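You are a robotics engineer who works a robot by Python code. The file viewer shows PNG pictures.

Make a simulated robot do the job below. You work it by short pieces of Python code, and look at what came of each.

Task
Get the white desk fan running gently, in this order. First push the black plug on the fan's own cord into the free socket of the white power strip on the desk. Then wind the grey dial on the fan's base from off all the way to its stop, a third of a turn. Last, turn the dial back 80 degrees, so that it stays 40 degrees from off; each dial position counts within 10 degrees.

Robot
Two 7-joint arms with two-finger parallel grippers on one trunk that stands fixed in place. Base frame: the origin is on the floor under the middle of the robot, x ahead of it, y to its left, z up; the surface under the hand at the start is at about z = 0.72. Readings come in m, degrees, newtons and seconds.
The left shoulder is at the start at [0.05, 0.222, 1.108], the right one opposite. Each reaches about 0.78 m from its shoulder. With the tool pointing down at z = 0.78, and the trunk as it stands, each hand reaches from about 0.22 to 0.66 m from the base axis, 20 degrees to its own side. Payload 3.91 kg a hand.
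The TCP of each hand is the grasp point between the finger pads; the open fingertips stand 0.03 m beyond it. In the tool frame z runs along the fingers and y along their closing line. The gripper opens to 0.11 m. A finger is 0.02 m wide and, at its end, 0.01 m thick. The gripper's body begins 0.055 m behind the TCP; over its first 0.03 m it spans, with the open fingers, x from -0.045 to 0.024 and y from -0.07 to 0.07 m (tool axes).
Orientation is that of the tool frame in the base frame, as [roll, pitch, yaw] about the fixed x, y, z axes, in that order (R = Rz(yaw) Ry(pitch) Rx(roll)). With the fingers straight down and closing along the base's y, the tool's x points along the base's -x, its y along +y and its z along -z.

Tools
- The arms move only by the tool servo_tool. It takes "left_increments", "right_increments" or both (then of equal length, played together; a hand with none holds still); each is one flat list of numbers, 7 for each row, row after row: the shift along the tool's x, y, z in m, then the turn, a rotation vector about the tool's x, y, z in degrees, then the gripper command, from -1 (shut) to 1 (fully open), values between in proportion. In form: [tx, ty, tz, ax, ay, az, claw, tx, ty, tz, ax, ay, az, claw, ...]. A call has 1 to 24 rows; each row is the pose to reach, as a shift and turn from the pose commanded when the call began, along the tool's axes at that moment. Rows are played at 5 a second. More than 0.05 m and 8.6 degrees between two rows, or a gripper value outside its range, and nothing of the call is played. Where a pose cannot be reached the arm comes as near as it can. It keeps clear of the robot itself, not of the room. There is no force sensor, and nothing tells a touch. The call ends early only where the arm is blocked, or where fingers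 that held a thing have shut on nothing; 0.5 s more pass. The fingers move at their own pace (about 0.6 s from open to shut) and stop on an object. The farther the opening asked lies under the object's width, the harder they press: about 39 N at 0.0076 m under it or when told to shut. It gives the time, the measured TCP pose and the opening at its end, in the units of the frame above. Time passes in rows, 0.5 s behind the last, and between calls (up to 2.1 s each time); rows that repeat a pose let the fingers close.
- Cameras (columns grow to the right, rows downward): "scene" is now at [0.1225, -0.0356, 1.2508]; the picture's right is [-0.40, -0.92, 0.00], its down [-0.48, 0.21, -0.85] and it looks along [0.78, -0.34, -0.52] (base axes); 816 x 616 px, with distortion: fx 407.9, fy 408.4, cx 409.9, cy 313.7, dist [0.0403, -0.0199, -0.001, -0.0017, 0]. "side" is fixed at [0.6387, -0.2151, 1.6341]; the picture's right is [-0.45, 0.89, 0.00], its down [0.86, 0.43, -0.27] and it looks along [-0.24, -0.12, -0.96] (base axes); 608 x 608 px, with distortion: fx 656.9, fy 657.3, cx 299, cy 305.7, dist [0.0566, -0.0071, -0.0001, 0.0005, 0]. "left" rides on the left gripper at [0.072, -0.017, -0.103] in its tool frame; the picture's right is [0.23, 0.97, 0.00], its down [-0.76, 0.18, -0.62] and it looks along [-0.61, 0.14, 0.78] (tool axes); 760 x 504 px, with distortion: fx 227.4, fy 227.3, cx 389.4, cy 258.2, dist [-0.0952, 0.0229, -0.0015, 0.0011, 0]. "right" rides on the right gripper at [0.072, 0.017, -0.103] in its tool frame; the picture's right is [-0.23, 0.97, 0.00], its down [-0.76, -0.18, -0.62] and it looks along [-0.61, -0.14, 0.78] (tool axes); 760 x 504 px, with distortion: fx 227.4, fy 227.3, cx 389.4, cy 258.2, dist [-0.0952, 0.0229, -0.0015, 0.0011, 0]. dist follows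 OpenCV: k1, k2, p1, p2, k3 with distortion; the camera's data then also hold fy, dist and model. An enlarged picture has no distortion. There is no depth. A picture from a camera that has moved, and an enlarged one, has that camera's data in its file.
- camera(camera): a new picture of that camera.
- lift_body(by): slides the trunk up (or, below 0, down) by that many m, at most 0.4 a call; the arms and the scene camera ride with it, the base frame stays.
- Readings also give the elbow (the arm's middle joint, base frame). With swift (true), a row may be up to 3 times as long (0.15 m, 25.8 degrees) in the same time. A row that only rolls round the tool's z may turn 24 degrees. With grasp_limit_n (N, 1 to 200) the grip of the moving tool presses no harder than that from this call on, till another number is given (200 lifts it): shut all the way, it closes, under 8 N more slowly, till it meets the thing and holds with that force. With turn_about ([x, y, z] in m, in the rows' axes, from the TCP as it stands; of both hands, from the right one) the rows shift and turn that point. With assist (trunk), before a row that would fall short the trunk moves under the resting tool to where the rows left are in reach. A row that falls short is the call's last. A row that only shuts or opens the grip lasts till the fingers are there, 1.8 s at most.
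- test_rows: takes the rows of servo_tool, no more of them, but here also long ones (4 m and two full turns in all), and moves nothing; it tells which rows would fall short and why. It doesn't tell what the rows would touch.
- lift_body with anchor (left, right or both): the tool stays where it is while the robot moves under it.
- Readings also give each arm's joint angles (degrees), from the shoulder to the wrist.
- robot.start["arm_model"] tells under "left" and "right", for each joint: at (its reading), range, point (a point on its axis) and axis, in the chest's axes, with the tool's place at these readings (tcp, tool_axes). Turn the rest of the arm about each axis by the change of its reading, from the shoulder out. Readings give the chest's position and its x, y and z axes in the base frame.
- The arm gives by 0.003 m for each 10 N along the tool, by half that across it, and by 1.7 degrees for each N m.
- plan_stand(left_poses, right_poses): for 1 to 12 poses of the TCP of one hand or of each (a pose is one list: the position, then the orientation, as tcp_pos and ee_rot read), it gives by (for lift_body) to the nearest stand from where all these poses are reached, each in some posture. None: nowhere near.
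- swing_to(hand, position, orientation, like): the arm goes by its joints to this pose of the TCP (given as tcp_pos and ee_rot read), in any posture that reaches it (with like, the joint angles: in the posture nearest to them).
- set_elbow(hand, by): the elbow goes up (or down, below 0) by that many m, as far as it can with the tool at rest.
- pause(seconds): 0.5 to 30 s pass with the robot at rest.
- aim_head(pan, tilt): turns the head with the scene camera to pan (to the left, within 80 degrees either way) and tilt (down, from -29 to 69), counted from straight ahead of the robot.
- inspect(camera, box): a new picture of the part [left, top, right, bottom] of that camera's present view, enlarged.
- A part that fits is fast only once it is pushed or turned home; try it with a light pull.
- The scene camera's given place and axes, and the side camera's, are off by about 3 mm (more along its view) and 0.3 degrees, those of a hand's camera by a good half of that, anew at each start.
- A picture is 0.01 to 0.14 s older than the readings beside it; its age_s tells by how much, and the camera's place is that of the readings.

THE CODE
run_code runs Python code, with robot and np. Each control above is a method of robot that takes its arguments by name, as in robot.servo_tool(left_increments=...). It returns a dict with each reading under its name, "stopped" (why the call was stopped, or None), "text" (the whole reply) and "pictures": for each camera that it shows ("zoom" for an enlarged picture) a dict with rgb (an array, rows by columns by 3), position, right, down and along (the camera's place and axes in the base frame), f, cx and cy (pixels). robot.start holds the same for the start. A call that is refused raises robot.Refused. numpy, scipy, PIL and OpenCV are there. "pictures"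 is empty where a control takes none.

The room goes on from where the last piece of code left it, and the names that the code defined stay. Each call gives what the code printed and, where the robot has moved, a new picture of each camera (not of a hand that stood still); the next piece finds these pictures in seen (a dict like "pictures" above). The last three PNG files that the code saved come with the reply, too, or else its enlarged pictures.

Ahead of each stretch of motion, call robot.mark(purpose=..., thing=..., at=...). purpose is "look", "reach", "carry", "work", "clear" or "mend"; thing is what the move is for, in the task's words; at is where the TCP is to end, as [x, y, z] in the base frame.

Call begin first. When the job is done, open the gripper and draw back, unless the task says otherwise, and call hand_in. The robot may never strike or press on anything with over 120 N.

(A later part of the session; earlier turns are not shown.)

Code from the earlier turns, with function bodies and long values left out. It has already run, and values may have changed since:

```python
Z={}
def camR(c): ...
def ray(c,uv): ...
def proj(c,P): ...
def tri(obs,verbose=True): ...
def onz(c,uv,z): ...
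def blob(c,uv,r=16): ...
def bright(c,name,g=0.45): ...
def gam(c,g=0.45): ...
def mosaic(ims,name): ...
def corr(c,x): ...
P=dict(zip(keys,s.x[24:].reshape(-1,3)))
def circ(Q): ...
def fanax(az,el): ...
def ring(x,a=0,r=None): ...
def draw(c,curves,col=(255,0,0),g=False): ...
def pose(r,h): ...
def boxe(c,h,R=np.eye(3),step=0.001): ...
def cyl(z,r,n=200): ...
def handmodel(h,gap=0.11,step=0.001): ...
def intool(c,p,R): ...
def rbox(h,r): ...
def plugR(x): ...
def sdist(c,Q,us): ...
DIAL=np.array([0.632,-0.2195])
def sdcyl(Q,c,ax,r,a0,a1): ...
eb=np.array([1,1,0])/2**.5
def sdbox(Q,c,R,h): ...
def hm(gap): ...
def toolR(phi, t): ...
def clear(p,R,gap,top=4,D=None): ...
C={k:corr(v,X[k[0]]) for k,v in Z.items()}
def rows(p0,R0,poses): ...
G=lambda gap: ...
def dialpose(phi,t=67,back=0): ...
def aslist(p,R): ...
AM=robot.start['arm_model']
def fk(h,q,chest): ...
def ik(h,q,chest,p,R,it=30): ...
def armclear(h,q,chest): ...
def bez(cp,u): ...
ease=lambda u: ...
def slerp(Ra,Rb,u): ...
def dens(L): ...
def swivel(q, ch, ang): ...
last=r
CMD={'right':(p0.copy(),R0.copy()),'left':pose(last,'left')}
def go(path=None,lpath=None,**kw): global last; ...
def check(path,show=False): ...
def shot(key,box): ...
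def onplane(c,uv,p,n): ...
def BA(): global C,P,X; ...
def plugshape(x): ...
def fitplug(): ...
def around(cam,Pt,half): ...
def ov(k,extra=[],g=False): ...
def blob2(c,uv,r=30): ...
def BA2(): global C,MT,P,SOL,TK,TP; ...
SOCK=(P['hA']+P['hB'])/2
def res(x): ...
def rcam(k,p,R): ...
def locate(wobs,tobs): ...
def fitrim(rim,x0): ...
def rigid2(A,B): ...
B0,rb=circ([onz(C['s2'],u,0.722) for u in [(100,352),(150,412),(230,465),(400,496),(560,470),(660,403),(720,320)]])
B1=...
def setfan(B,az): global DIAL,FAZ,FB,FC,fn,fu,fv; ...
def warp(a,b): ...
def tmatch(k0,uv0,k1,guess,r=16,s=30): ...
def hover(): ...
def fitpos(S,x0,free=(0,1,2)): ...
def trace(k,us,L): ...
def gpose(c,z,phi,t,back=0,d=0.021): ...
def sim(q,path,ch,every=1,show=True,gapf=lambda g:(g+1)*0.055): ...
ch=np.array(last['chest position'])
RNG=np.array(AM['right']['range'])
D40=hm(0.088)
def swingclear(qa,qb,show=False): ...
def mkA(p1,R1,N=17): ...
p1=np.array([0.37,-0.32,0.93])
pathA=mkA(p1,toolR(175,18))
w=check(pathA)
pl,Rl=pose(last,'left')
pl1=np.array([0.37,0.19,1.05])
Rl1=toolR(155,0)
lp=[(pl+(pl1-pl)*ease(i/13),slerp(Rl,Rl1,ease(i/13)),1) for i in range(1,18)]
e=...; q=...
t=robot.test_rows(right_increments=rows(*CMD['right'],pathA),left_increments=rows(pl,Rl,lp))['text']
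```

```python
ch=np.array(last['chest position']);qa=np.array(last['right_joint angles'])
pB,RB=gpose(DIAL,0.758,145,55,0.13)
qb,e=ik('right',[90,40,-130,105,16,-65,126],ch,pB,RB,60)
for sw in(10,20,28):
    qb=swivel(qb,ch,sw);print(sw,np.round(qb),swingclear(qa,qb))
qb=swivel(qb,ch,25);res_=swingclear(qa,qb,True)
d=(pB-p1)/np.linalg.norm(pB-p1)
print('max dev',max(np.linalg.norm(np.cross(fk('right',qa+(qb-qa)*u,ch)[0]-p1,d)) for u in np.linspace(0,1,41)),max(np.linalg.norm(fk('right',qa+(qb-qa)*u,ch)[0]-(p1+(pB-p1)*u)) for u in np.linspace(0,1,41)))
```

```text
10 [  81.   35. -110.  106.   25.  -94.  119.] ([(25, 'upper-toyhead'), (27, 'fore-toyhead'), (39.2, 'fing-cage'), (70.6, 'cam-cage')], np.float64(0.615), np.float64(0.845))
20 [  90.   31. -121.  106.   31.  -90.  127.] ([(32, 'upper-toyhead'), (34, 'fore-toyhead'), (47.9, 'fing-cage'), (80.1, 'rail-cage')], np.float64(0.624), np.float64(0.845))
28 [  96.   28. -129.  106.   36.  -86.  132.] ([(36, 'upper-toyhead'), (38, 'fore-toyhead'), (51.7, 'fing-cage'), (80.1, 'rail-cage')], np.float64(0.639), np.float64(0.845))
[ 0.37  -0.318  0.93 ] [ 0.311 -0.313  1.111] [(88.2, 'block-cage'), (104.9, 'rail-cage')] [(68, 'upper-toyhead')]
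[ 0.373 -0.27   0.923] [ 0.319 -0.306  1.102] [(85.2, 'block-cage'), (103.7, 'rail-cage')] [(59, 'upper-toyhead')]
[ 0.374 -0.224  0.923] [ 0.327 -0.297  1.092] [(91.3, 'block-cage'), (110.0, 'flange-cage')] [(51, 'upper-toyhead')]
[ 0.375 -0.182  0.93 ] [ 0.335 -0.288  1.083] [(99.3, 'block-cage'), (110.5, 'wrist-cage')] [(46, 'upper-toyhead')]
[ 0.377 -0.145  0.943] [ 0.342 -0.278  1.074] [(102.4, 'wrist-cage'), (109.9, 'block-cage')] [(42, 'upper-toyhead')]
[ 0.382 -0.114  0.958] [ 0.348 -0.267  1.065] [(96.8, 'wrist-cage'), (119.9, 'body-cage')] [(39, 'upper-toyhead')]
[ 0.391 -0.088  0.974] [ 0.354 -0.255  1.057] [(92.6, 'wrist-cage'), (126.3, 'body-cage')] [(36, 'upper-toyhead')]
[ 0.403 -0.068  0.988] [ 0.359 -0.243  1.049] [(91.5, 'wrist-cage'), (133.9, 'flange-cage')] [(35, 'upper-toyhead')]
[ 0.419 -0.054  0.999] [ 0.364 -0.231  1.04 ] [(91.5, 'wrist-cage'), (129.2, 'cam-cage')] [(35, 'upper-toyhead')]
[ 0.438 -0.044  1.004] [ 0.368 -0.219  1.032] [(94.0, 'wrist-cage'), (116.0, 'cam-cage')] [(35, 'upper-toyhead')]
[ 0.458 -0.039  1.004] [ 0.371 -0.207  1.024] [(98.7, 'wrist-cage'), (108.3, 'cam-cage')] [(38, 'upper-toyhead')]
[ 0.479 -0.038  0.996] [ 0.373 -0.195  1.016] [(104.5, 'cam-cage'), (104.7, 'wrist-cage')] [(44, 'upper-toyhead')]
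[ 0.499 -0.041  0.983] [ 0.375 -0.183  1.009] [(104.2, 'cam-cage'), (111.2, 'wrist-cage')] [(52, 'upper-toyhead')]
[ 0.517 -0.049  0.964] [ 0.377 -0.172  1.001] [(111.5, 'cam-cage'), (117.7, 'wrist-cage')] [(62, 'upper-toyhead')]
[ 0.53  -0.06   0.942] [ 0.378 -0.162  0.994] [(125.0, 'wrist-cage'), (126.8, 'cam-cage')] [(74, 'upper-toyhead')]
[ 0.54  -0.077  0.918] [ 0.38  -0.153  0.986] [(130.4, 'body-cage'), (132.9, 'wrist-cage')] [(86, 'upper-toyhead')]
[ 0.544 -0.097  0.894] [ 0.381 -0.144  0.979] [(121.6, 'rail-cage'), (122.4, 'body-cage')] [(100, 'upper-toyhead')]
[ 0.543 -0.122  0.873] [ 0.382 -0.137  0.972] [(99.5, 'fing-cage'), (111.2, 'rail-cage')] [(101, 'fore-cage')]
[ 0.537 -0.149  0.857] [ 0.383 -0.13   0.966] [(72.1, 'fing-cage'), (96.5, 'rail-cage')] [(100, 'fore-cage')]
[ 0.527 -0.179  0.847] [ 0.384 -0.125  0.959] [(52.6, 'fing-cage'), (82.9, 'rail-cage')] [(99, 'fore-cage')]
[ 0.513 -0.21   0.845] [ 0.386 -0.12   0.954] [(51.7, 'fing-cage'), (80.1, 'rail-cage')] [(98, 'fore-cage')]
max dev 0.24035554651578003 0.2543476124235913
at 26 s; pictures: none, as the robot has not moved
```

```python
def dev(qa,qb):
    a=fk('right',qa,ch)[0];b=fk('right',qb,ch)[0];Q=np.array([fk('right',qa+(qb-qa)*u,ch)[0] for u in np.linspace(0,1,41)])
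    s=np.clip((Q-a)@(b-a)/((b-a)@(b-a)),0,1)
    return round(np.linalg.norm(Q-a-np.outer(s,b-a),axis=1).max(),3),round(np.linalg.norm(Q-a-np.outer(np.linspace(0,1,41),b-a),axis=1).max(),3)
for pe,ph,t in(([0.50,-0.22,0.85],165,55),([0.50,-0.18,0.85],165,55),([0.50,-0.16,0.85],170,55),([0.50,-0.19,0.85],180,55),([0.50,-0.16,0.85],180,55),([0.50,-0.14,0.85],160,55),([0.50,-0.12,0.85],150,55),([0.49,-0.21,0.85],190,55)):
    qb,e=ik('right',[90,40,-130,105,16,-65,126],ch,np.array(pe),toolR(ph,t),60);qb=swivel(qb,ch,25)
    print(pe,ph,np.round(qb),dev(qa,qb),swingclear(qa,qb))
```

```text
[0.5, -0.22, 0.85] 165 [  96.   42. -130.  118.   18.  -74.  120.] (np.float64(0.231), np.float64(0.237)) ([(40.2, 'fing-cage'), (43, 'upper-toyhead'), (45, 'fore-toyhead'), (58.4, 'rail-cage')], np.float64(0.575), np.float64(0.85))
[0.5, -0.18, 0.85] 165 [  95.   34. -128.  116.   22.  -78.  123.] (np.float64(0.225), np.float64(0.243)) ([(39, 'upper-toyhead'), (41, 'fore-toyhead'), (62.3, 'fing-cage'), (86.8, 'block-cage')], np.float64(0.593), np.float64(0.85))
[0.5, -0.16, 0.85] 170 [  95.   33. -128.  116.   20.  -76.  121.] (np.float64(0.217), np.float64(0.238)) ([(38, 'upper-toyhead'), (40, 'fore-toyhead'), (77.5, 'fing-cage'), (86.8, 'block-cage')], np.float64(0.586), np.float64(0.85))
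[0.5, -0.19, 0.85] 180 [  97.   44. -131.  119.   11.  -62.  113.] (np.float64(0.209), np.float64(0.219)) ([(45, 'upper-toyhead'), (47, 'fore-toyhead'), (52.0, 'fing-cage'), (64.5, 'rail-cage')], np.float64(0.535), np.float64(0.85))
[0.5, -0.16, 0.85] 180 [  96.   38. -129.  118.   13.  -66.  115.] (np.float64(0.207), np.float64(0.224)) ([(41, 'upper-toyhead'), (43, 'fore-toyhead'), (77.4, 'fing-cage'), (87.1, 'block-cage')], np.float64(0.552), np.float64(0.85))
[0.5, -0.14, 0.85] 160 [  94.   24. -126.  111.   30.  -85.  127.] (np.float64(0.219), np.float64(0.25)) ([(33, 'upper-toyhead'), (35, 'fore-toyhead'), (86.1, 'block-cage'), (96.9, 'fing-cage')], np.float64(0.623), np.float64(0.85))
[0.5, -0.12, 0.85] 150 [  94.   15. -124.  104.   39.  -91.  133.] (np.float64(0.214), np.float64(0.256)) ([(29, 'upper-toyhead'), (31, 'fore-toyhead'), (85.1, 'block-cage'), (97.2, 'wrist-cage')], np.float64(0.651), np.float64(0.85))
[0.49, -0.21, 0.85] 190 [  98.   54. -133.  121.    3.  -49.  106.] (np.float64(0.193), np.float64(0.198)) ([(39.7, 'fing-cage'), (45.4, 'rail-cage'), (51, 'upper-toyhead'), (51.8, 'body-cage')], np.float64(0.482), np.float64(0.85))
at 26 s; pictures: none, as the robot has not moved
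```

```python
for pe,ph,t in(([0.50,-0.16,0.86],195,55),([0.50,-0.15,0.87],200,55),([0.50,-0.14,0.88],200,52),([0.505,-0.15,0.86],200,50),([0.50,-0.15,0.87],205,52),([0.51,-0.16,0.86],205,55)):
    qb,e=ik('right',[90,40,-130,105,16,-65,126],ch,np.array(pe),toolR(ph,t),60);qb=swivel(qb,ch,25)
    print(pe,ph,np.round(qb),dev(qa,qb),swingclear(qa,qb))
```

```text
[0.5, -0.16, 0.86] 195 [  98.   46. -131.  119.    7.  -49.  105.] (np.float64(0.185), np.float64(0.199)) ([(47, 'upper-toyhead'), (49, 'fore-toyhead'), (77.0, 'fing-cage'), (79.8, 'rail-cage')], np.float64(0.497), np.float64(0.86))
[0.5, -0.15, 0.87] 200 [ 100.   47. -131.  119.    8.  -44.  102.] (np.float64(0.177), np.float64(0.193)) ([(49, 'upper-toyhead'), (51, 'fore-toyhead'), (84.8, 'fing-cage'), (85.2, 'body-cage')], np.float64(0.487), np.float64(0.87))
[0.5, -0.14, 0.88] 200 [ 103.   45. -130.  119.   17.  -44.   97.] (np.float64(0.181), np.float64(0.201)) ([(49, 'upper-toyhead'), (51, 'fore-toyhead'), (88.0, 'block-cage'), (94.1, 'fing-cage')], np.float64(0.508), np.float64(0.88))
[0.505, -0.15, 0.86] 200 [ 100.   46. -129.  116.   18.  -41.   95.] (np.float64(0.185), np.float64(0.198)) ([(48, 'upper-toyhead'), (50, 'fore-toyhead'), (83.3, 'fing-cage'), (83.7, 'body-cage')], np.float64(0.505), np.float64(0.86))
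[0.5, -0.15, 0.87] 205 [ 102.   49. -131.  118.   15.  -36.   93.] (np.float64(0.176), np.float64(0.189)) ([(50, 'upper-toyhead'), (52, 'fore-toyhead'), (79.4, 'body-cage'), (80.4, 'fing-cage')], np.float64(0.483), np.float64(0.87))
[0.51, -0.16, 0.86] 205 [  99.   50. -130.  115.    6.  -34.   98.] (np.float64(0.169), np.float64(0.179)) ([(49, 'upper-toyhead'), (51, 'fore-toyhead'), (66.6, 'body-cage'), (67.9, 'fing-cage')], np.float64(0.461), np.float64(0.86))
at 26 s; pictures: none, as the robot has not moved
```

```python
pe=np.array([0.50,-0.15,0.868]);Re=toolR(203,54)
qb,e=ik('right',[90,40,-130,105,16,-65,126],ch,pe,Re,60);qb=swivel(qb,ch,25)
print(np.round(qb),dev(qa,qb),swingclear(qa,qb))
robot.mark(purpose='reach',thing="the fan's base with its grey dial",at=[float(v) for v in pe])
a=aslist(pe,Re)
try:
    r=robot.swing_to(hand='right',position=a[:3],orientation=a[3:],like=[float(v) for v in qb]);print(r['text']);last=r;CMD['right']=(pe,Re)
    shot('s23',around('scene',SOCK+[0,0,0.02]+0.02*eb,40));shot('s24',[392,366,462,418]);shot('l23',around('left',SOCK+[0,0,0.02]+0.02*eb,40));shot('d23',[90,295,200,405])
    mosaic([gam(Z['s23']),Z['s24']['rgb'],gam(Z['l23']),gam(Z['d23'])],'m.png')
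except robot.Refused as ex: print('refused',ex)
```

```text
[ 101.   48. -131.  118.    9.  -39.   98.] (np.float64(0.174), np.float64(0.189)) ([(49, 'upper-toyhead'), (51, 'fore-toyhead'), (81.8, 'body-cage'), (82.3, 'fing-cage')], np.float64(0.48), np.float64(0.868))
time: 31.2
left_tcp_pos: [0.3703, 0.1895, 1.0497]
left_ee_rot: [-180.0, -0.2, 155.1]
left_finger_gap: 0.11
left_joint angles: [106.1, 50.7, -82.8, 115.1, -71.9, 103.3, -137.7]
left_elbow: [0.2461, 0.4409, 1.1721]
right_tcp_pos: [0.5009, -0.1503, 0.8672]
right_ee_rot: [179.9, 54.0, -156.9]
right_finger_gap: 0.0881
right_joint angles: [96.6, 49.7, -125.7, 118.1, 11.4, -39.8, 93.4]
right_elbow: [0.252, -0.4399, 1.1217]
trunk travel left (down, up): [-0.353, 0.13]
chest position: [0.0006, 0.0014, 1.1096]
chest axes: [[1.0, 0.0, 0.0], [0.0, 1.0, 0.0], [0.0, 0.0, 1.0]]
head pan, tilt: [-23.4, 31.3]
at 31 s; pictures: scene, right, side, m.png
```

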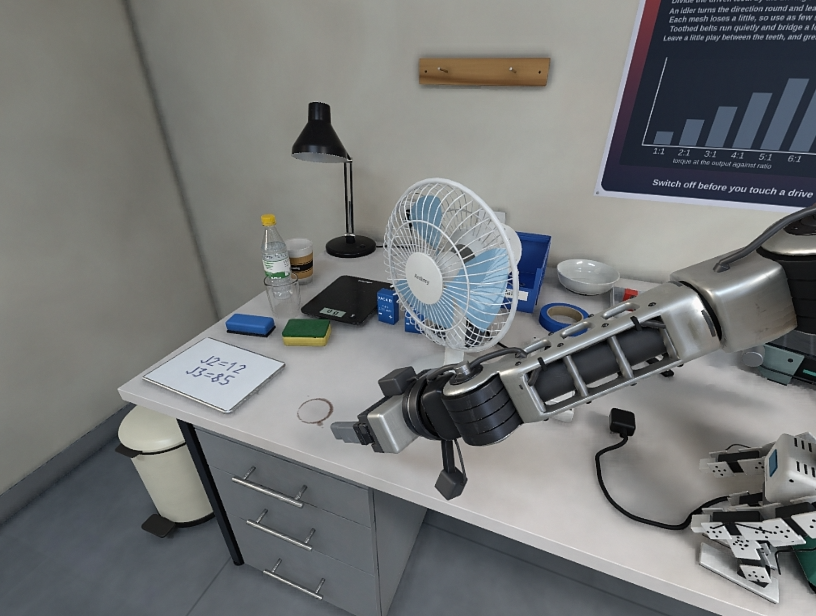

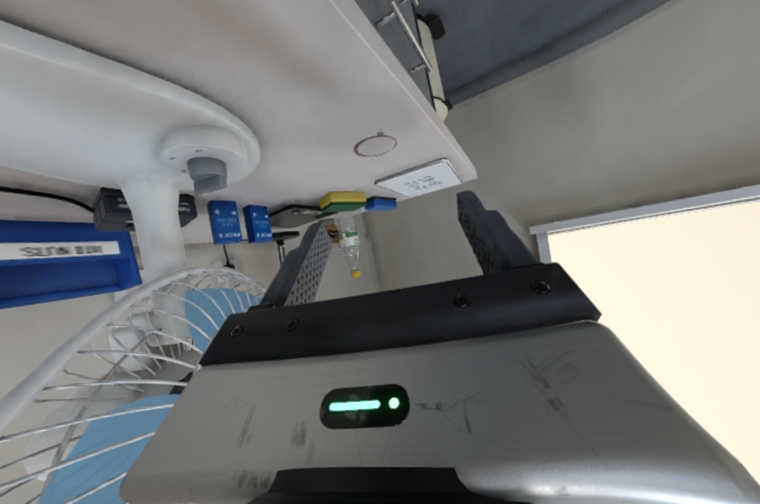

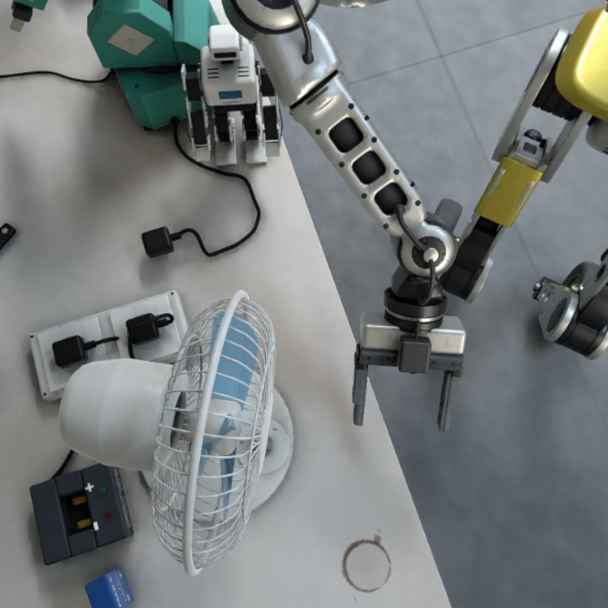

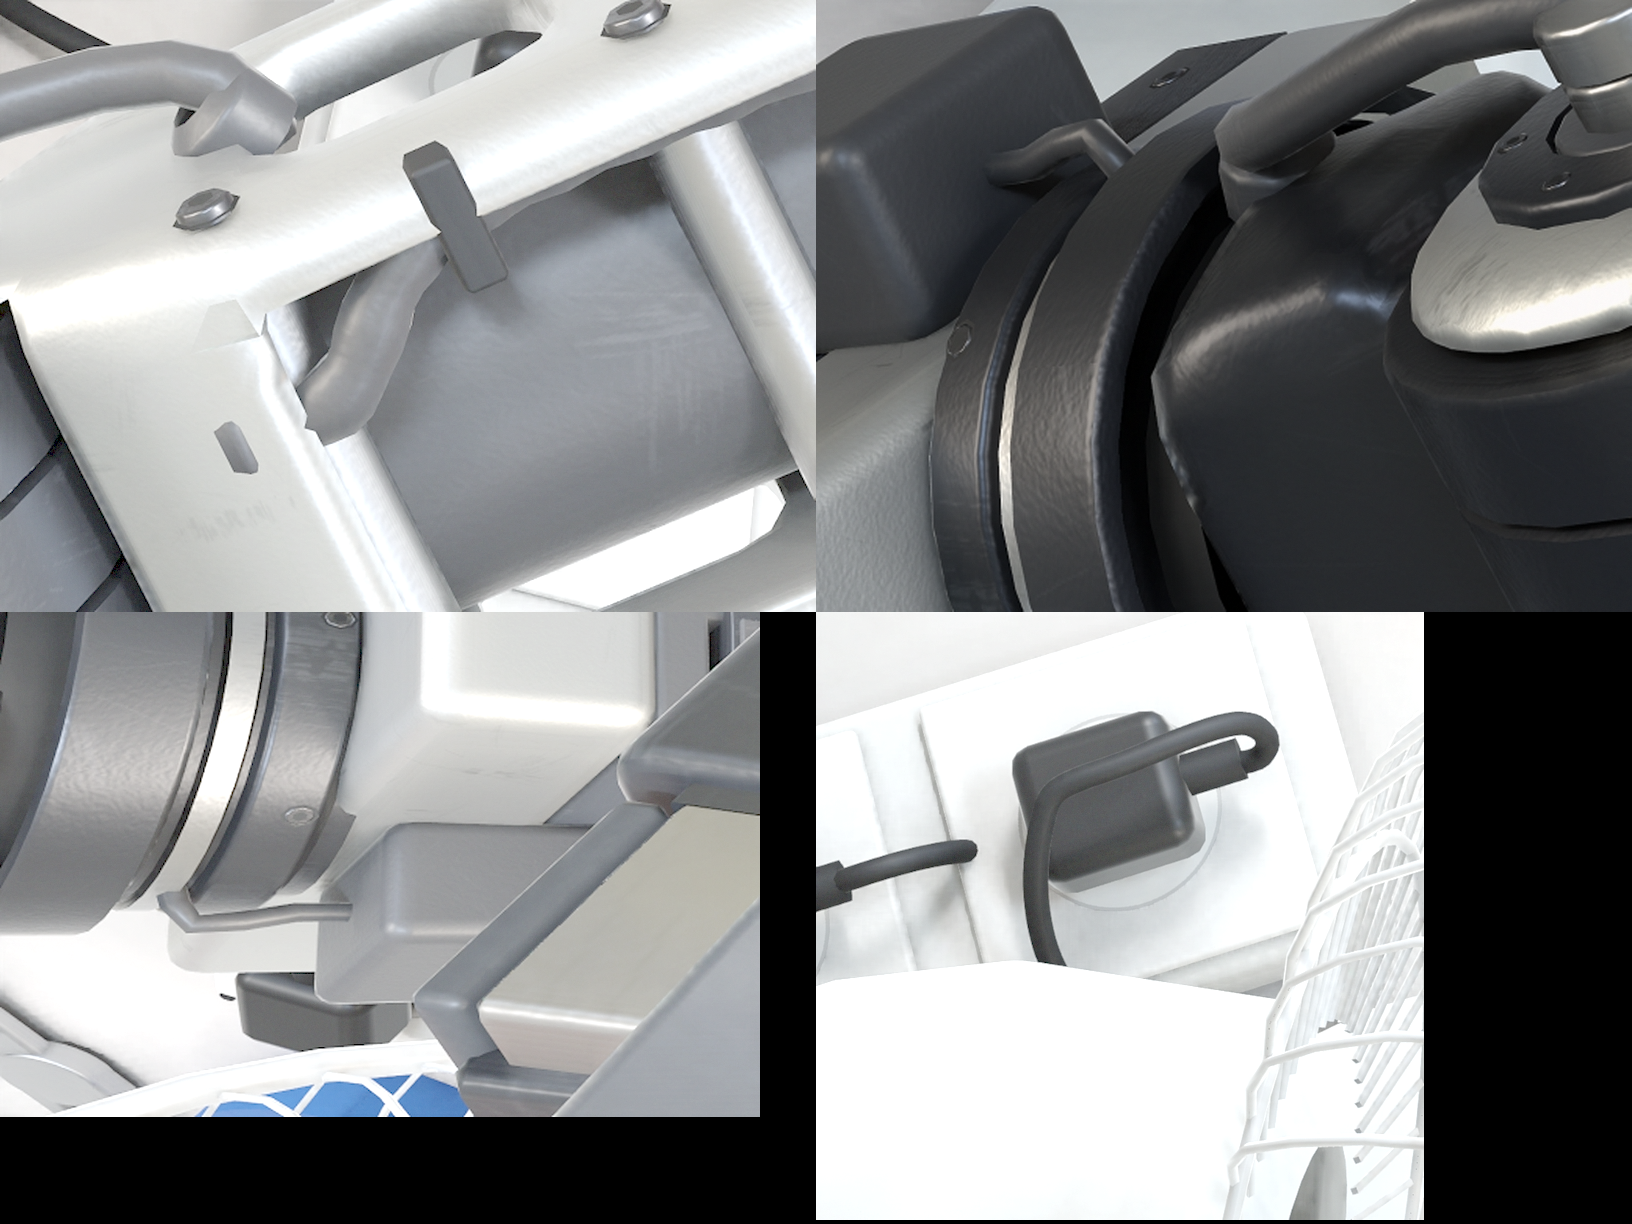

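```python
p,R=pose(last,'right');shot('r24',[135,110,285,210]);C['r24']=rcam('r24',p,R)
def hc(c,r,z,n=600):
    t=np.linspace(0,2*np.pi,n);return np.c_[c[0]+r*np.cos(t),c[1]+r*np.sin(t),np.full(n,z)]
def dialov(D): return [hc(D,0.0345,0.7566),hc(D,0.035,0.7445),hc(D,0.035,0.738),hc(D,0.0158,0.7566),hc(D,0.0148,0.7715)]
D0=np.array([0.6344,-0.2192])
mosaic([draw(C['r24'],dialov(DIAL)),draw(C['s18'],dialov(DIAL)),draw(C['r12'],dialov(D0)),draw(C['r7'],dialov(D0))],'m.png')
pB,RB=gpose(DIAL,0.758,160,55);pB0,_=gpose(DIAL,0.758,160,55,0.03)
N=11;path=[]
for i in range(1,N+1):
    u=ease(i/N);path.append((bez([pe,gpose(DIAL,0.758,160,55,0.09)[0],pB0],u),slerp(Re,RB,u),G(0.088)))
q=sim(last['right_joint angles'],path+[(pB,RB,G(0.088))],ch,2)
setfan(B0,107.7)
pathC=[(*gpose(DIAL,0.758,160,55),G(0.07))]+[(*gpose(DIAL,0.7715,ph,67),G(0.031)) for ph in list(range(163,122,-8))+list(range(131,204,8))]
sim(q,pathC,ch,1)
setfan(B1,107.7)
```

```text
[ 0.501 -0.154  0.866] [  96.   50. -126.  118.   11.  -40.   94.] 0.0 [(78.7, 'body-cage'), (78.9, 'fing-cage')] [(99, 'fore-toyhead')] [ 0.253 -0.44   1.12 ] 21
[ 0.511 -0.182  0.852] [  93.   52. -125.  116.    9.  -43.   97.] 0.0 [(53.0, 'fing-cage'), (55.4, 'rail-cage')] [(87, 'fore-toyhead')] [ 0.248 -0.444  1.11 ] 21
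[ 0.528 -0.22   0.83 ] [  89.   51. -123.  111.    8.  -49.  103.] 0.0 [(24.7, 'rail-cage'), (27.0, 'fing-cage')] [(74, 'fore-toyhead')] [ 0.25  -0.442  1.095] 21
[ 0.55  -0.249  0.808] [  85.   47. -121.  103.    9.  -55.  109.] 0.0 [(25.6, 'rail-cage'), (29.4, 'body-cage')] [(68, 'upper-toyhead')] [ 0.263 -0.428  1.08 ] 21
[ 0.568 -0.263  0.793] [  82.   43. -120.   96.   13.  -60.  113.] 0.0 [(17.0, 'block-cage'), (19.2, 'fing-boss')] [(61, 'fore-cage')] [ 0.278 -0.409  1.067] 21
[ 0.575 -0.266  0.787] [  81.   40. -119.   92.   15.  -62.  114.] 0.0 [(14.2, 'block-cage'), (15.5, 'fing-boss')] [(57, 'fore-cage')] [ 0.284 -0.4    1.062] 21
[ 0.598 -0.275  0.77 ] [  79.   37. -119.   84.   15.  -56.  114.] 0.0 [(4.6, 'fing-base'), (9.0, 'fing-boss')] [(41, 'fore-cage')] [ 0.291 -0.388  1.051] 23
[(4.6, 'fing-base'), (9.0, 'fing-boss'), (10.3, 'block-cage'), (11.1, 'fing-neck'), (22.3, 'rail-cage'), (24.6, 'fing-desk'), (27.0, 'fing-cage')]
[ 0.615 -0.214  0.77 ] [  78.   28. -117.   78.   19.  -60.  113.] 0.0 [(0.0, 'fing-boss'), (4.6, 'fing-base')] [(39, 'fore-cage')] [ 0.314 -0.342  1.042] 20
[ 0.613 -0.214  0.78 ] [  75.   28. -120.   80.    2.  -65.  122.] 0.0 [(2.2, 'fing-boss'), (11.9, 'cam-desk')] [(60, 'fore-cage')] [ 0.31  -0.346  1.032] 22
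[ 0.614 -0.212  0.78 ] [  74.   24. -117.   76.    8.  -72.  122.] 0.0 [(2.2, 'fing-boss'), (11.9, 'cam-desk')] [(61, 'fore-cage')] [ 0.317 -0.325  1.024] 19
[ 0.615 -0.21   0.78 ] [  73.   19. -115.   71.   12.  -77.  122.] 0.0 [(2.2, 'fing-boss'), (11.9, 'cam-desk')] [(62, 'fore-cage')] [ 0.322 -0.303  1.016] 16
[ 0.617 -0.207  0.78 ] [  71.   15. -112.   63.   17.  -82.  121.] 0.0 [(2.2, 'fing-boss'), (11.9, 'cam-desk')] [(65, 'fore-cage')] [ 0.325 -0.278  1.008] 14
[ 0.619 -0.205  0.78 ] [  70.    9. -110.   54.   20.  -85.  121.] 0.0 [(2.2, 'fing-boss'), (11.9, 'cam-desk')] [(72, 'fore-cage')] [ 0.327 -0.248  1.   ] 12
[ 0.621 -0.204  0.78 ] [  68.    2. -108.   40.   23.  -87.  120.] 0.0 [(2.2, 'fing-boss'), (11.9, 'cam-desk')] [(85, 'fore-cage')] [ 0.324 -0.212  0.992] 10
[ 0.619 -0.205  0.78 ] [  70.    9. -110.   54.   20.  -85.  121.] 0.0 [(2.2, 'fing-boss'), (11.9, 'cam-desk')] [(72, 'fore-cage')] [ 0.327 -0.248  1.   ] 12
[ 0.617 -0.207  0.78 ] [  71.   15. -113.   63.   17.  -82.  121.] 0.0 [(2.2, 'fing-boss'), (11.9, 'cam-desk')] [(65, 'fore-cage')] [ 0.325 -0.277  1.008] 14
[ 0.615 -0.21   0.78 ] [  73.   19. -115.   71.   13.  -77.  122.] 0.0 [(2.2, 'fing-boss'), (11.9, 'cam-desk')] [(62, 'fore-cage')] [ 0.322 -0.302  1.017] 17
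[ 0.614 -0.212  0.78 ] [  74.   24. -118.   76.    8.  -72.  122.] 0.0 [(2.2, 'fing-boss'), (11.9, 'cam-desk')] [(61, 'fore-cage')] [ 0.317 -0.325  1.025] 19
[ 0.613 -0.214  0.78 ] [  76.   28. -120.   80.    2.  -65.  123.] 0.0 [(2.2, 'fing-boss'), (11.9, 'cam-desk')] [(60, 'fore-cage')] [ 0.311 -0.345  1.033] 22
[ 0.612 -0.217  0.78 ] [  77.   32. -122.   83.   -4.  -58.  124.] 0.0 [(2.2, 'fing-boss'), (11.9, 'cam-desk')] [(59, 'fore-cage')] [ 0.303 -0.363  1.04 ] 25
[ 0.612 -0.22   0.78 ] [  78.   35. -124.   84.  -11.  -49.  126.] 0.0 [(2.2, 'fing-boss'), (11.9, 'cam-desk')] [(56, 'fore-cage')] [ 0.295 -0.379  1.046] 27
[ 0.612 -0.222  0.78 ] [  78.   38. -124.   83.  -21.  -40.  129.] 0.0 [(2.2, 'fing-boss'), (11.9, 'cam-desk')] [(54, 'fore-cage')] [ 0.287 -0.393  1.049] 28
[ 0.613 -0.225  0.78 ] [  77.   41. -123.   81.  -33.  -31.  135.] 0.0 [(2.2, 'fing-boss'), (11.9, 'cam-desk')] [(54, 'fore-cage')] [ 0.277 -0.405  1.047] 28
[ 0.614 -0.228  0.78 ] [  73.   44. -116.   77.  -53.  -20.  146.] 0.0 [(2.2, 'fing-boss'), (11.9, 'cam-desk')] [(42, 'upper-toyhead')] [ 0.264 -0.416  1.037] 24
[(0.0, 'fing-boss'), (4.6, 'fing-base'), (10.3, 'block-cage'), (11.9, 'cam-desk'), (14.0, 'fing-neck'), (24.6, 'fing-desk'), (31.0, 'flange-cage')]
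at 31 s; pictures: m.png
```

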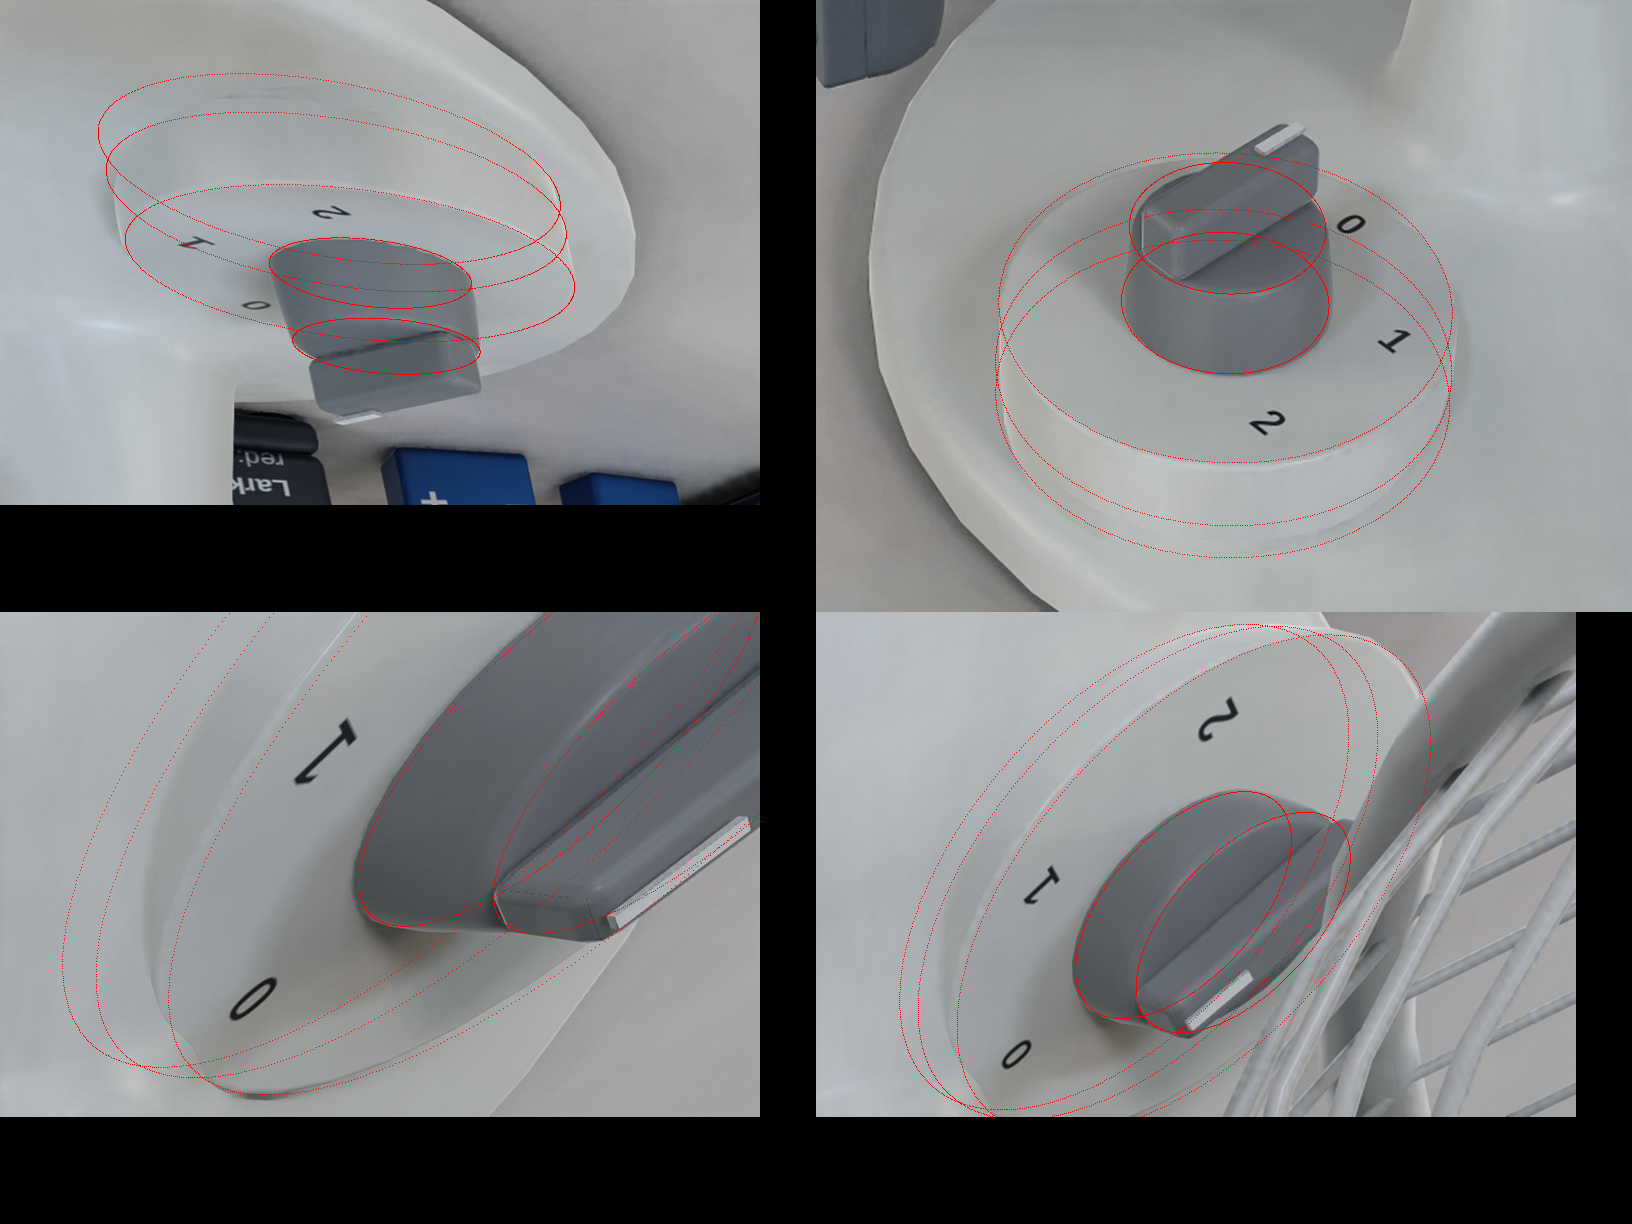

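```python
pB,RB=gpose(DIAL,0.7615,123,53)
N=20;path=[]
def trap(u,a=0.25):
    u=np.clip(u,0,1);v=1/(1-a)
    return v*u*u/(2*a) if u<a else (1-v*(1-u)**2/(2*a) if u>1-a else v*(u-a/2))
for i in range(1,N+1):
    u=ease(i/N);path.append((bez([pe,[0.535,-0.20,0.84],gpose(DIAL,0.7615,123,53,0.06)[0],pB],u),slerp(Re,RB,trap(i/14)),G(0.088)))
q=sim(last['right_joint angles'],path,ch,2)
sim(q,[(pB+np.r_[B0-B1,0],RB,0)],ch)
t=robot.test_rows(right_increments=rows(*CMD['right'],path+[(pB+np.r_[B0-B1,0],RB,0)]))['text'];print(t)
```

```text
[ 0.501 -0.151  0.867] [  96.   50. -125.  118.   11.  -41.   94.] 0.0 [(82.0, 'body-cage'), (82.1, 'fing-cage')] [(100, 'upper-toyhead')] [ 0.255 -0.438  1.121] 21
[ 0.506 -0.158  0.863] [  94.   47. -123.  118.   13.  -51.   99.] 0.0 [(77.0, 'fing-cage'), (80.9, 'rail-cage')] [(99, 'upper-toyhead')] [ 0.264 -0.429  1.114] 20
[ 0.516 -0.171  0.856] [  91.   42. -120.  115.   17.  -65.  106.] 0.0 [(60.7, 'fing-cage'), (76.5, 'rail-cage')] [(103, 'upper-toyhead')] [ 0.283 -0.408  1.103] 18
[ 0.53  -0.186  0.845] [  88.   37. -118.  108.   22.  -76.  113.] 0.0 [(47.0, 'fing-cage'), (71.1, 'rail-cage')] [(98, 'fore-cage')] [ 0.299 -0.384  1.09 ] 17
[ 0.547 -0.203  0.831] [  84.   31. -114.   98.   29.  -84.  118.] 0.0 [(45.5, 'fing-cage'), (66.2, 'rail-cage')] [(83, 'fore-cage')] [ 0.313 -0.358  1.075] 15
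[ 0.565 -0.22   0.817] [  81.   25. -111.   84.   35.  -89.  122.] 0.0 [(48.6, 'fing-cage'), (50.3, 'fing-boss')] [(71, 'fore-cage')] [ 0.324 -0.329  1.058] 14
[ 0.58  -0.236  0.802] [  78.   21. -110.   72.   38.  -89.  123.] 0.0 [(28.7, 'fing-boss'), (36.3, 'fing-base')] [(64, 'fore-cage')] [ 0.328 -0.308  1.044] 13
[ 0.593 -0.25   0.79 ] [  77.   20. -110.   66.   38.  -86.  121.] 0.0 [(13.9, 'fing-boss'), (23.6, 'fing-base')] [(59, 'fore-cage')] [ 0.328 -0.303  1.037] 14
[ 0.601 -0.26   0.78 ] [  76.   19. -110.   62.   37.  -83.  120.] 0.0 [(9.0, 'fing-boss'), (13.9, 'fing-base')] [(55, 'fore-cage')] [ 0.327 -0.3    1.031] 15
[ 0.605 -0.266  0.775] [  75.   19. -110.   60.   37.  -81.  119.] 0.0 [(8.8, 'fing-base'), (9.0, 'fing-boss')] [(53, 'fore-cage')] [ 0.327 -0.299  1.028] 15
[ 0.605 -0.267  0.774] [  75.   19. -110.   60.   37.  -81.  119.] 0.0 [(8.1, 'fing-base'), (9.0, 'fing-boss')] [(53, 'fore-cage')] [ 0.327 -0.299  1.028] 15
[(8.1, 'fing-base'), (9.0, 'fing-boss'), (20.1, 'block-cage'), (28.1, 'fing-desk'), (36.0, 'rail-cage'), (40.6, 'body-cage'), (44.5, 'fing-cage')]
[ 0.622 -0.206  0.774] [  73.    6. -109.   46.   39.  -81.  116.] 0.0 [(1.1, 'fing-boss'), (8.2, 'fing-base')] [(93, 'fore-cage')] [ 0.334 -0.235  1.017] 13
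[(1.1, 'fing-boss'), (8.2, 'fing-base'), (28.1, 'fing-desk'), (43.6, 'cam-desk'), (68.1, 'rail-desk'), (72.2, 'block-cage'), (93, 'fore-cage')]
every row is in reach
at 31 s; pictures: scene, side
```

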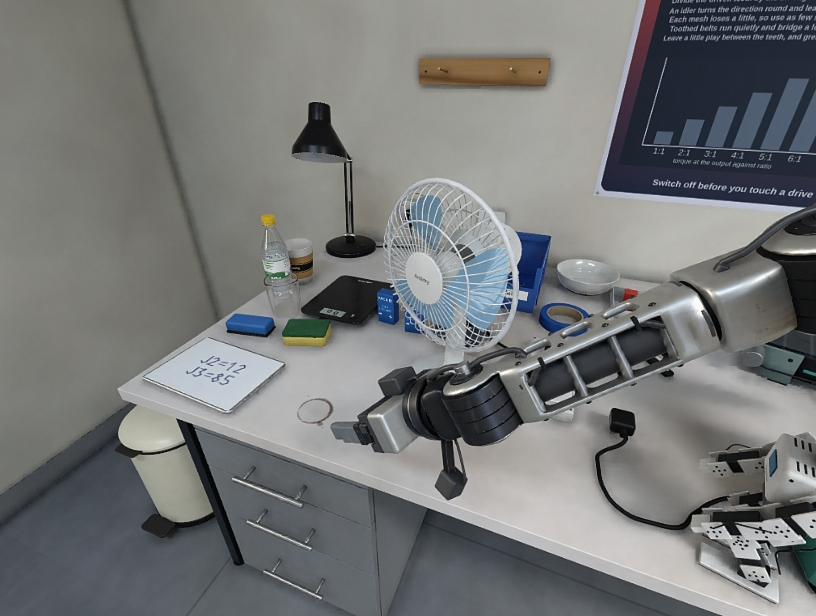

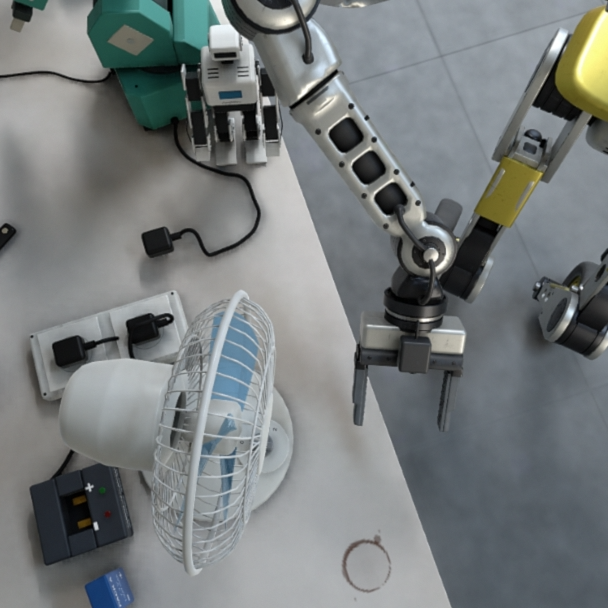

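```python
robot.mark(purpose='mend',thing="the white desk fan, dragged out of place by its cord",at=[float(v) for v in pB])
r=go(path)
p,R=pose(last,'right');shot('r25',[255,120,525,300]);C['r25']=rcam('r25',p,R);shot('d25',[235,385,335,485]);shot('s25',[370,350,490,440])
mosaic([draw(C['r25'],dialov(DIAL)),Z['s25']['rgb'],Z['d25']['rgb']],'m.png')
```

```text
time: 35.5
left_tcp_pos: [0.3703, 0.1894, 1.0495]
left_ee_rot: [-180.0, -0.3, 155.1]
left_finger_gap: 0.11
left_joint angles: [106.1, 50.6, -82.8, 115.0, -71.8, 103.3, -137.7]
left_elbow: [0.2461, 0.4409, 1.1721]
right_tcp_pos: [0.6049, -0.2667, 0.7744]
right_ee_rot: [179.9, 53.1, 122.9]
right_finger_gap: 0.0881
right_joint angles: [74.2, 18.7, -109.1, 59.4, 36.0, -81.0, 118.8]
right_elbow: [0.3262, -0.3017, 1.0246]
right joints allow a turn about the tool's z of: [100.0, -300.0]
trunk travel left (down, up): [-0.353, 0.13]
chest position: [0.0, -0.0017, 1.1102]
chest axes: [[1.0, 0.0, 0.0], [0.0, 1.0, 0.0], [0.0, 0.0, 1.0]]
head pan, tilt: [-23.4, 31.3]
right err mm [-0.5 -0.1  0.3] deg [-0.05 -0.1  -0.02]
at 36 s; pictures: scene, right, side, m.png
```

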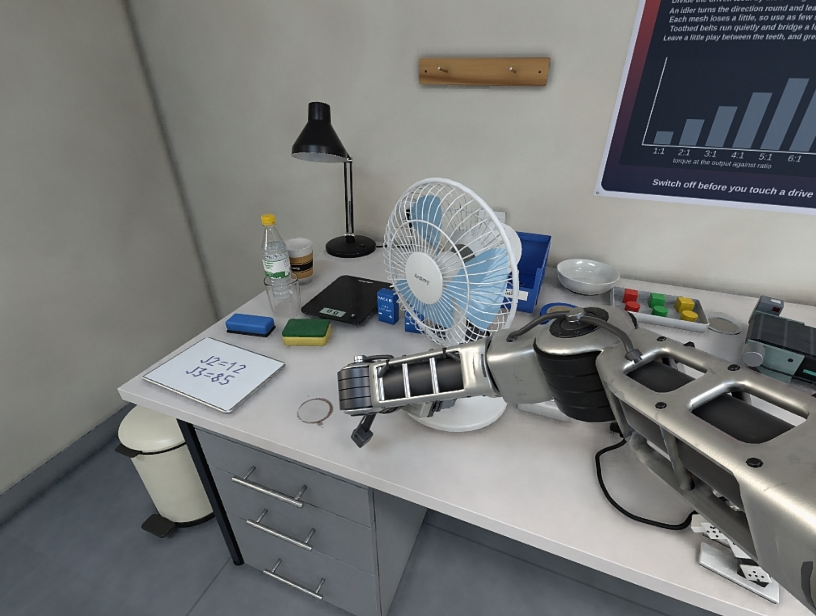

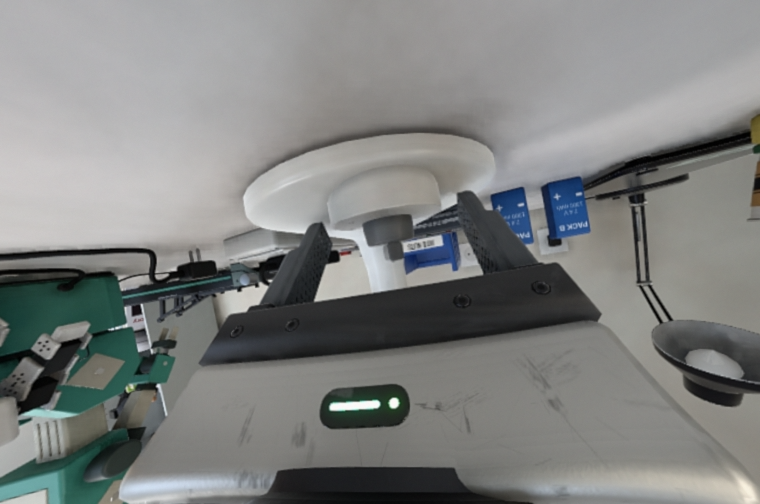

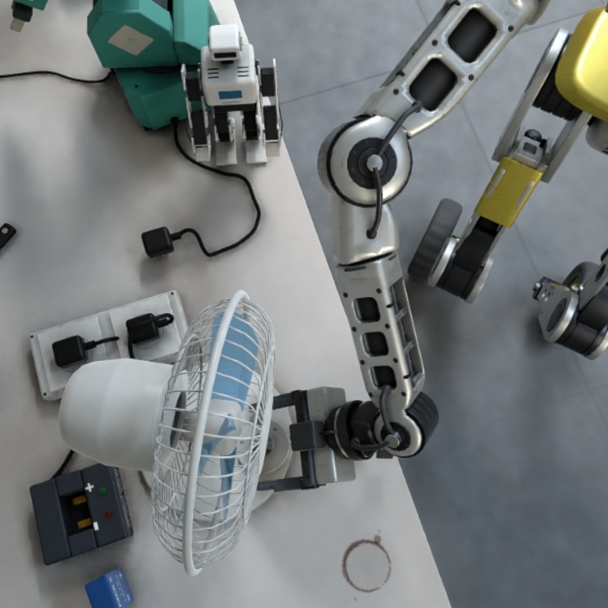

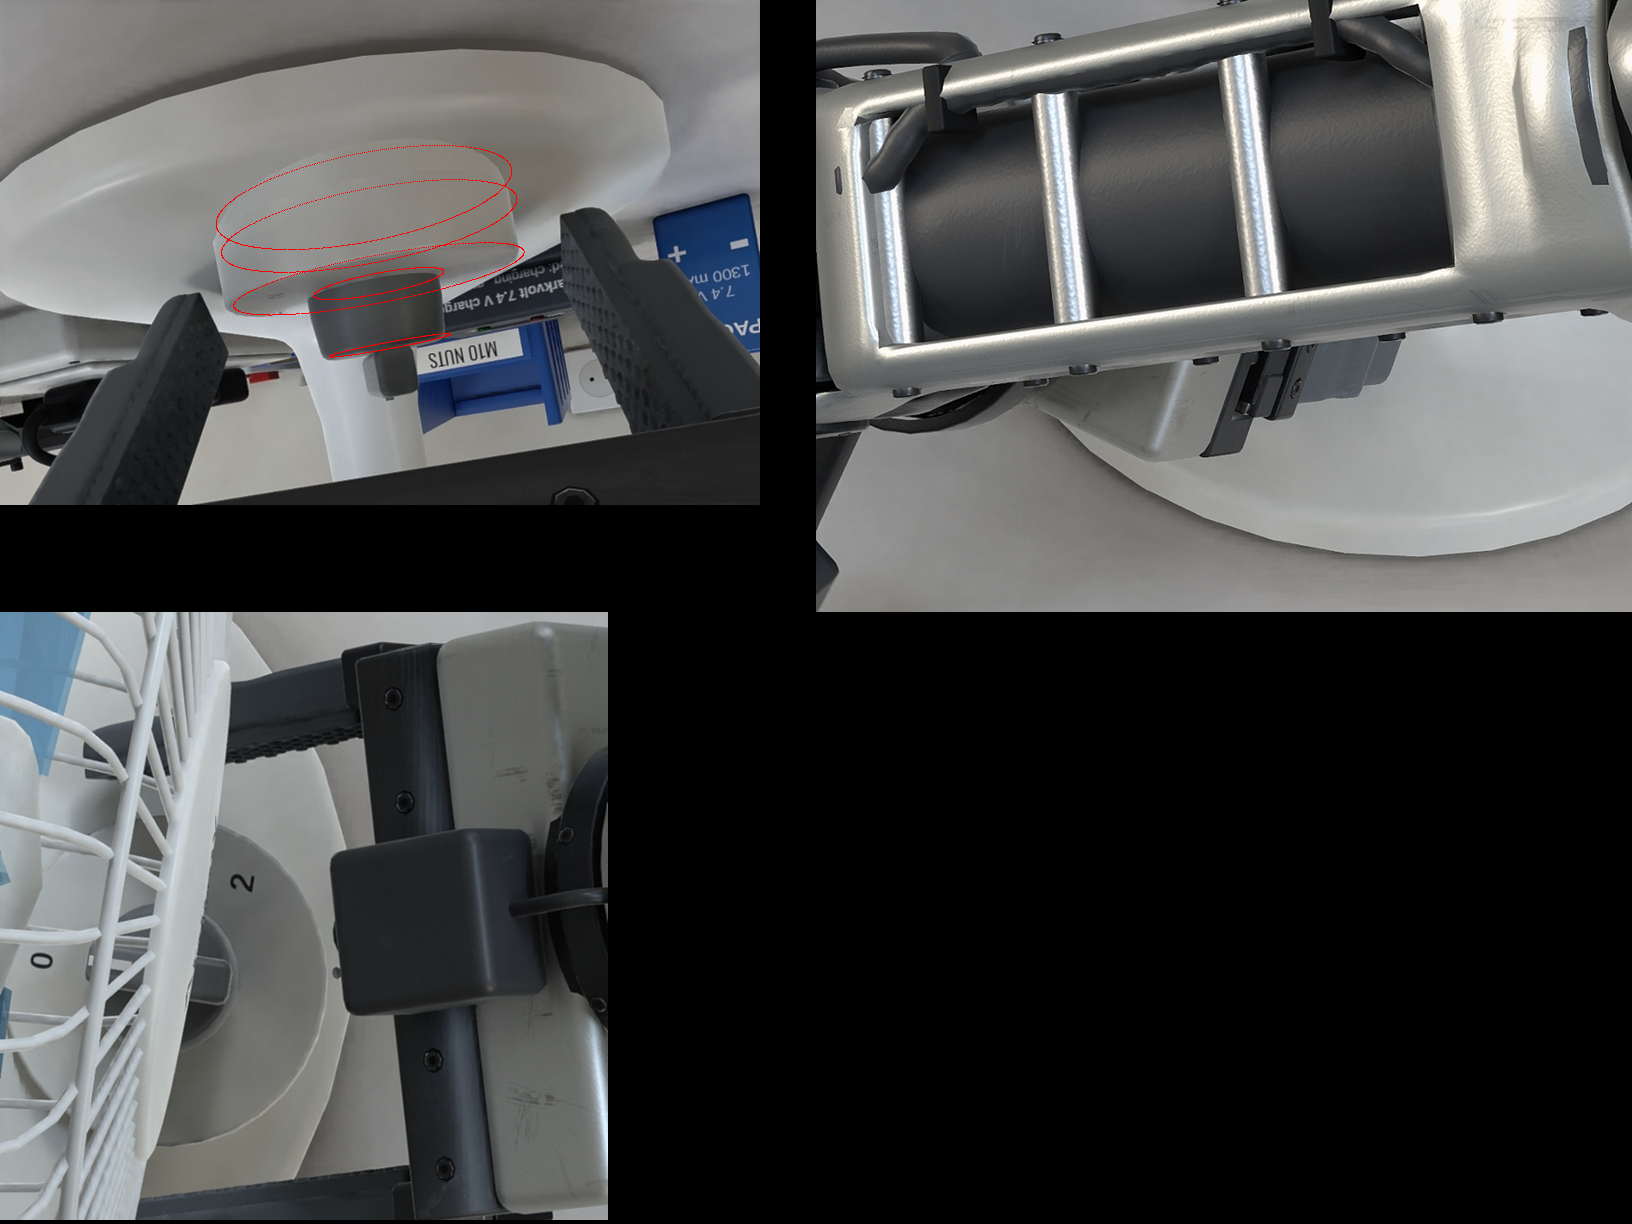

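```python
pB2=pB-0.001*RB[:,1]-[0,0,0.0005]
r=go([(pB2,RB,G(0.059))]*2)
dF=np.r_[B0-B1,0]
def stripcheck(k):
    for n in('sA','sB','sC','sD'):
        u=proj(C[k],P[n])[0]
        try: print(n,np.round(1000*(onz(C[k],blob2(C[k],u,25),P[n][2])-P[n]),1),end=' ')
        except Exception as ex: print(n,'hidden',end=' ')
    print()
if r['right_finger_gap']>0.064:
    robot.mark(purpose='mend',thing="slide the white desk fan back to its place",at=[float(v) for v in pB2+0.45*dF])
    r=go([(pB2+0.45*dF*ease(i/6),RB,G(0.059)) for i in range(1,7)])
shot('d26',[90,290,220,420]);shot('d27',[20,270,220,470]);stripcheck('d27')
p,R=pose(last,'right');shot('r26',[200,120,525,336])
mosaic([gam(Z['d26']),Z['r26']['rgb']],'m.png')
```

```text
time: 36.0
left_tcp_pos: [0.3703, 0.1895, 1.0495]
left_ee_rot: [-180.0, -0.3, 155.1]
left_finger_gap: 0.11
left_joint angles: [106.1, 50.6, -82.8, 115.0, -71.8, 103.3, -137.7]
left_elbow: [0.2461, 0.4409, 1.1721]
right_tcp_pos: [0.6045, -0.2676, 0.7734]
right_ee_rot: [179.9, 53.0, 122.8]
right_finger_gap: 0.068
right_joint angles: [74.1, 18.8, -109.1, 59.7, 35.9, -81.1, 119.0]
right_elbow: [0.3262, -0.3017, 1.0246]
right joints allow a turn about the tool's z of: [100.0, -300.0]
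trunk travel left (down, up): [-0.353, 0.13]
chest position: [0.0001, -0.0016, 1.1102]
chest axes: [[1.0, 0.0, -0.0001], [0.0, 1.0, -0.0001], [0.0001, 0.0001, 1.0]]
head pan, tilt: [-23.4, 31.3]
right err mm [-0.  -0.5 -0.2] deg [ 0.03 -0.05 -0.12]
time: 37.6
left_tcp_pos: [0.37, 0.1888, 1.0496]
left_ee_rot: [-180.0, -0.3, 155.1]
left_finger_gap: 0.11
left_joint angles: [105.9, 50.7, -82.8, 115.1, -72.0, 103.2, -137.7]
left_elbow: [0.2461, 0.4409, 1.1721]
right_tcp_pos: [0.6096, -0.2502, 0.774]
right_ee_rot: [-179.3, 53.8, 121.4]
right_finger_gap: 0.0673
right_joint angles: [73.6, 13.1, -109.8, 52.4, 38.1, -82.1, 118.7]
right_elbow: [0.3318, -0.2725, 1.0203]
right joints allow a turn about the tool's z of: [60.0, -300.0]
trunk travel left (down, up): [-0.353, 0.13]
chest position: [-0.001, -0.0012, 1.1114]
chest axes: [[1.0, 0.0, 0.0004], [0.0, 1.0, 0.0008], [-0.0004, -0.0008, 1.0]]
head pan, tilt: [-23.4, 31.3]
right err mm [ -2.5 -10.3   0.4] deg [-0.9  -0.07 -2.16]
sA [-0.  -0.1  0. ] sB [-0.1  0.   0. ] sC [-0.  -0.1  0. ] sD [-0.1 -0.   0. ]
at 38 s; pictures: scene, right, side, m.png
```

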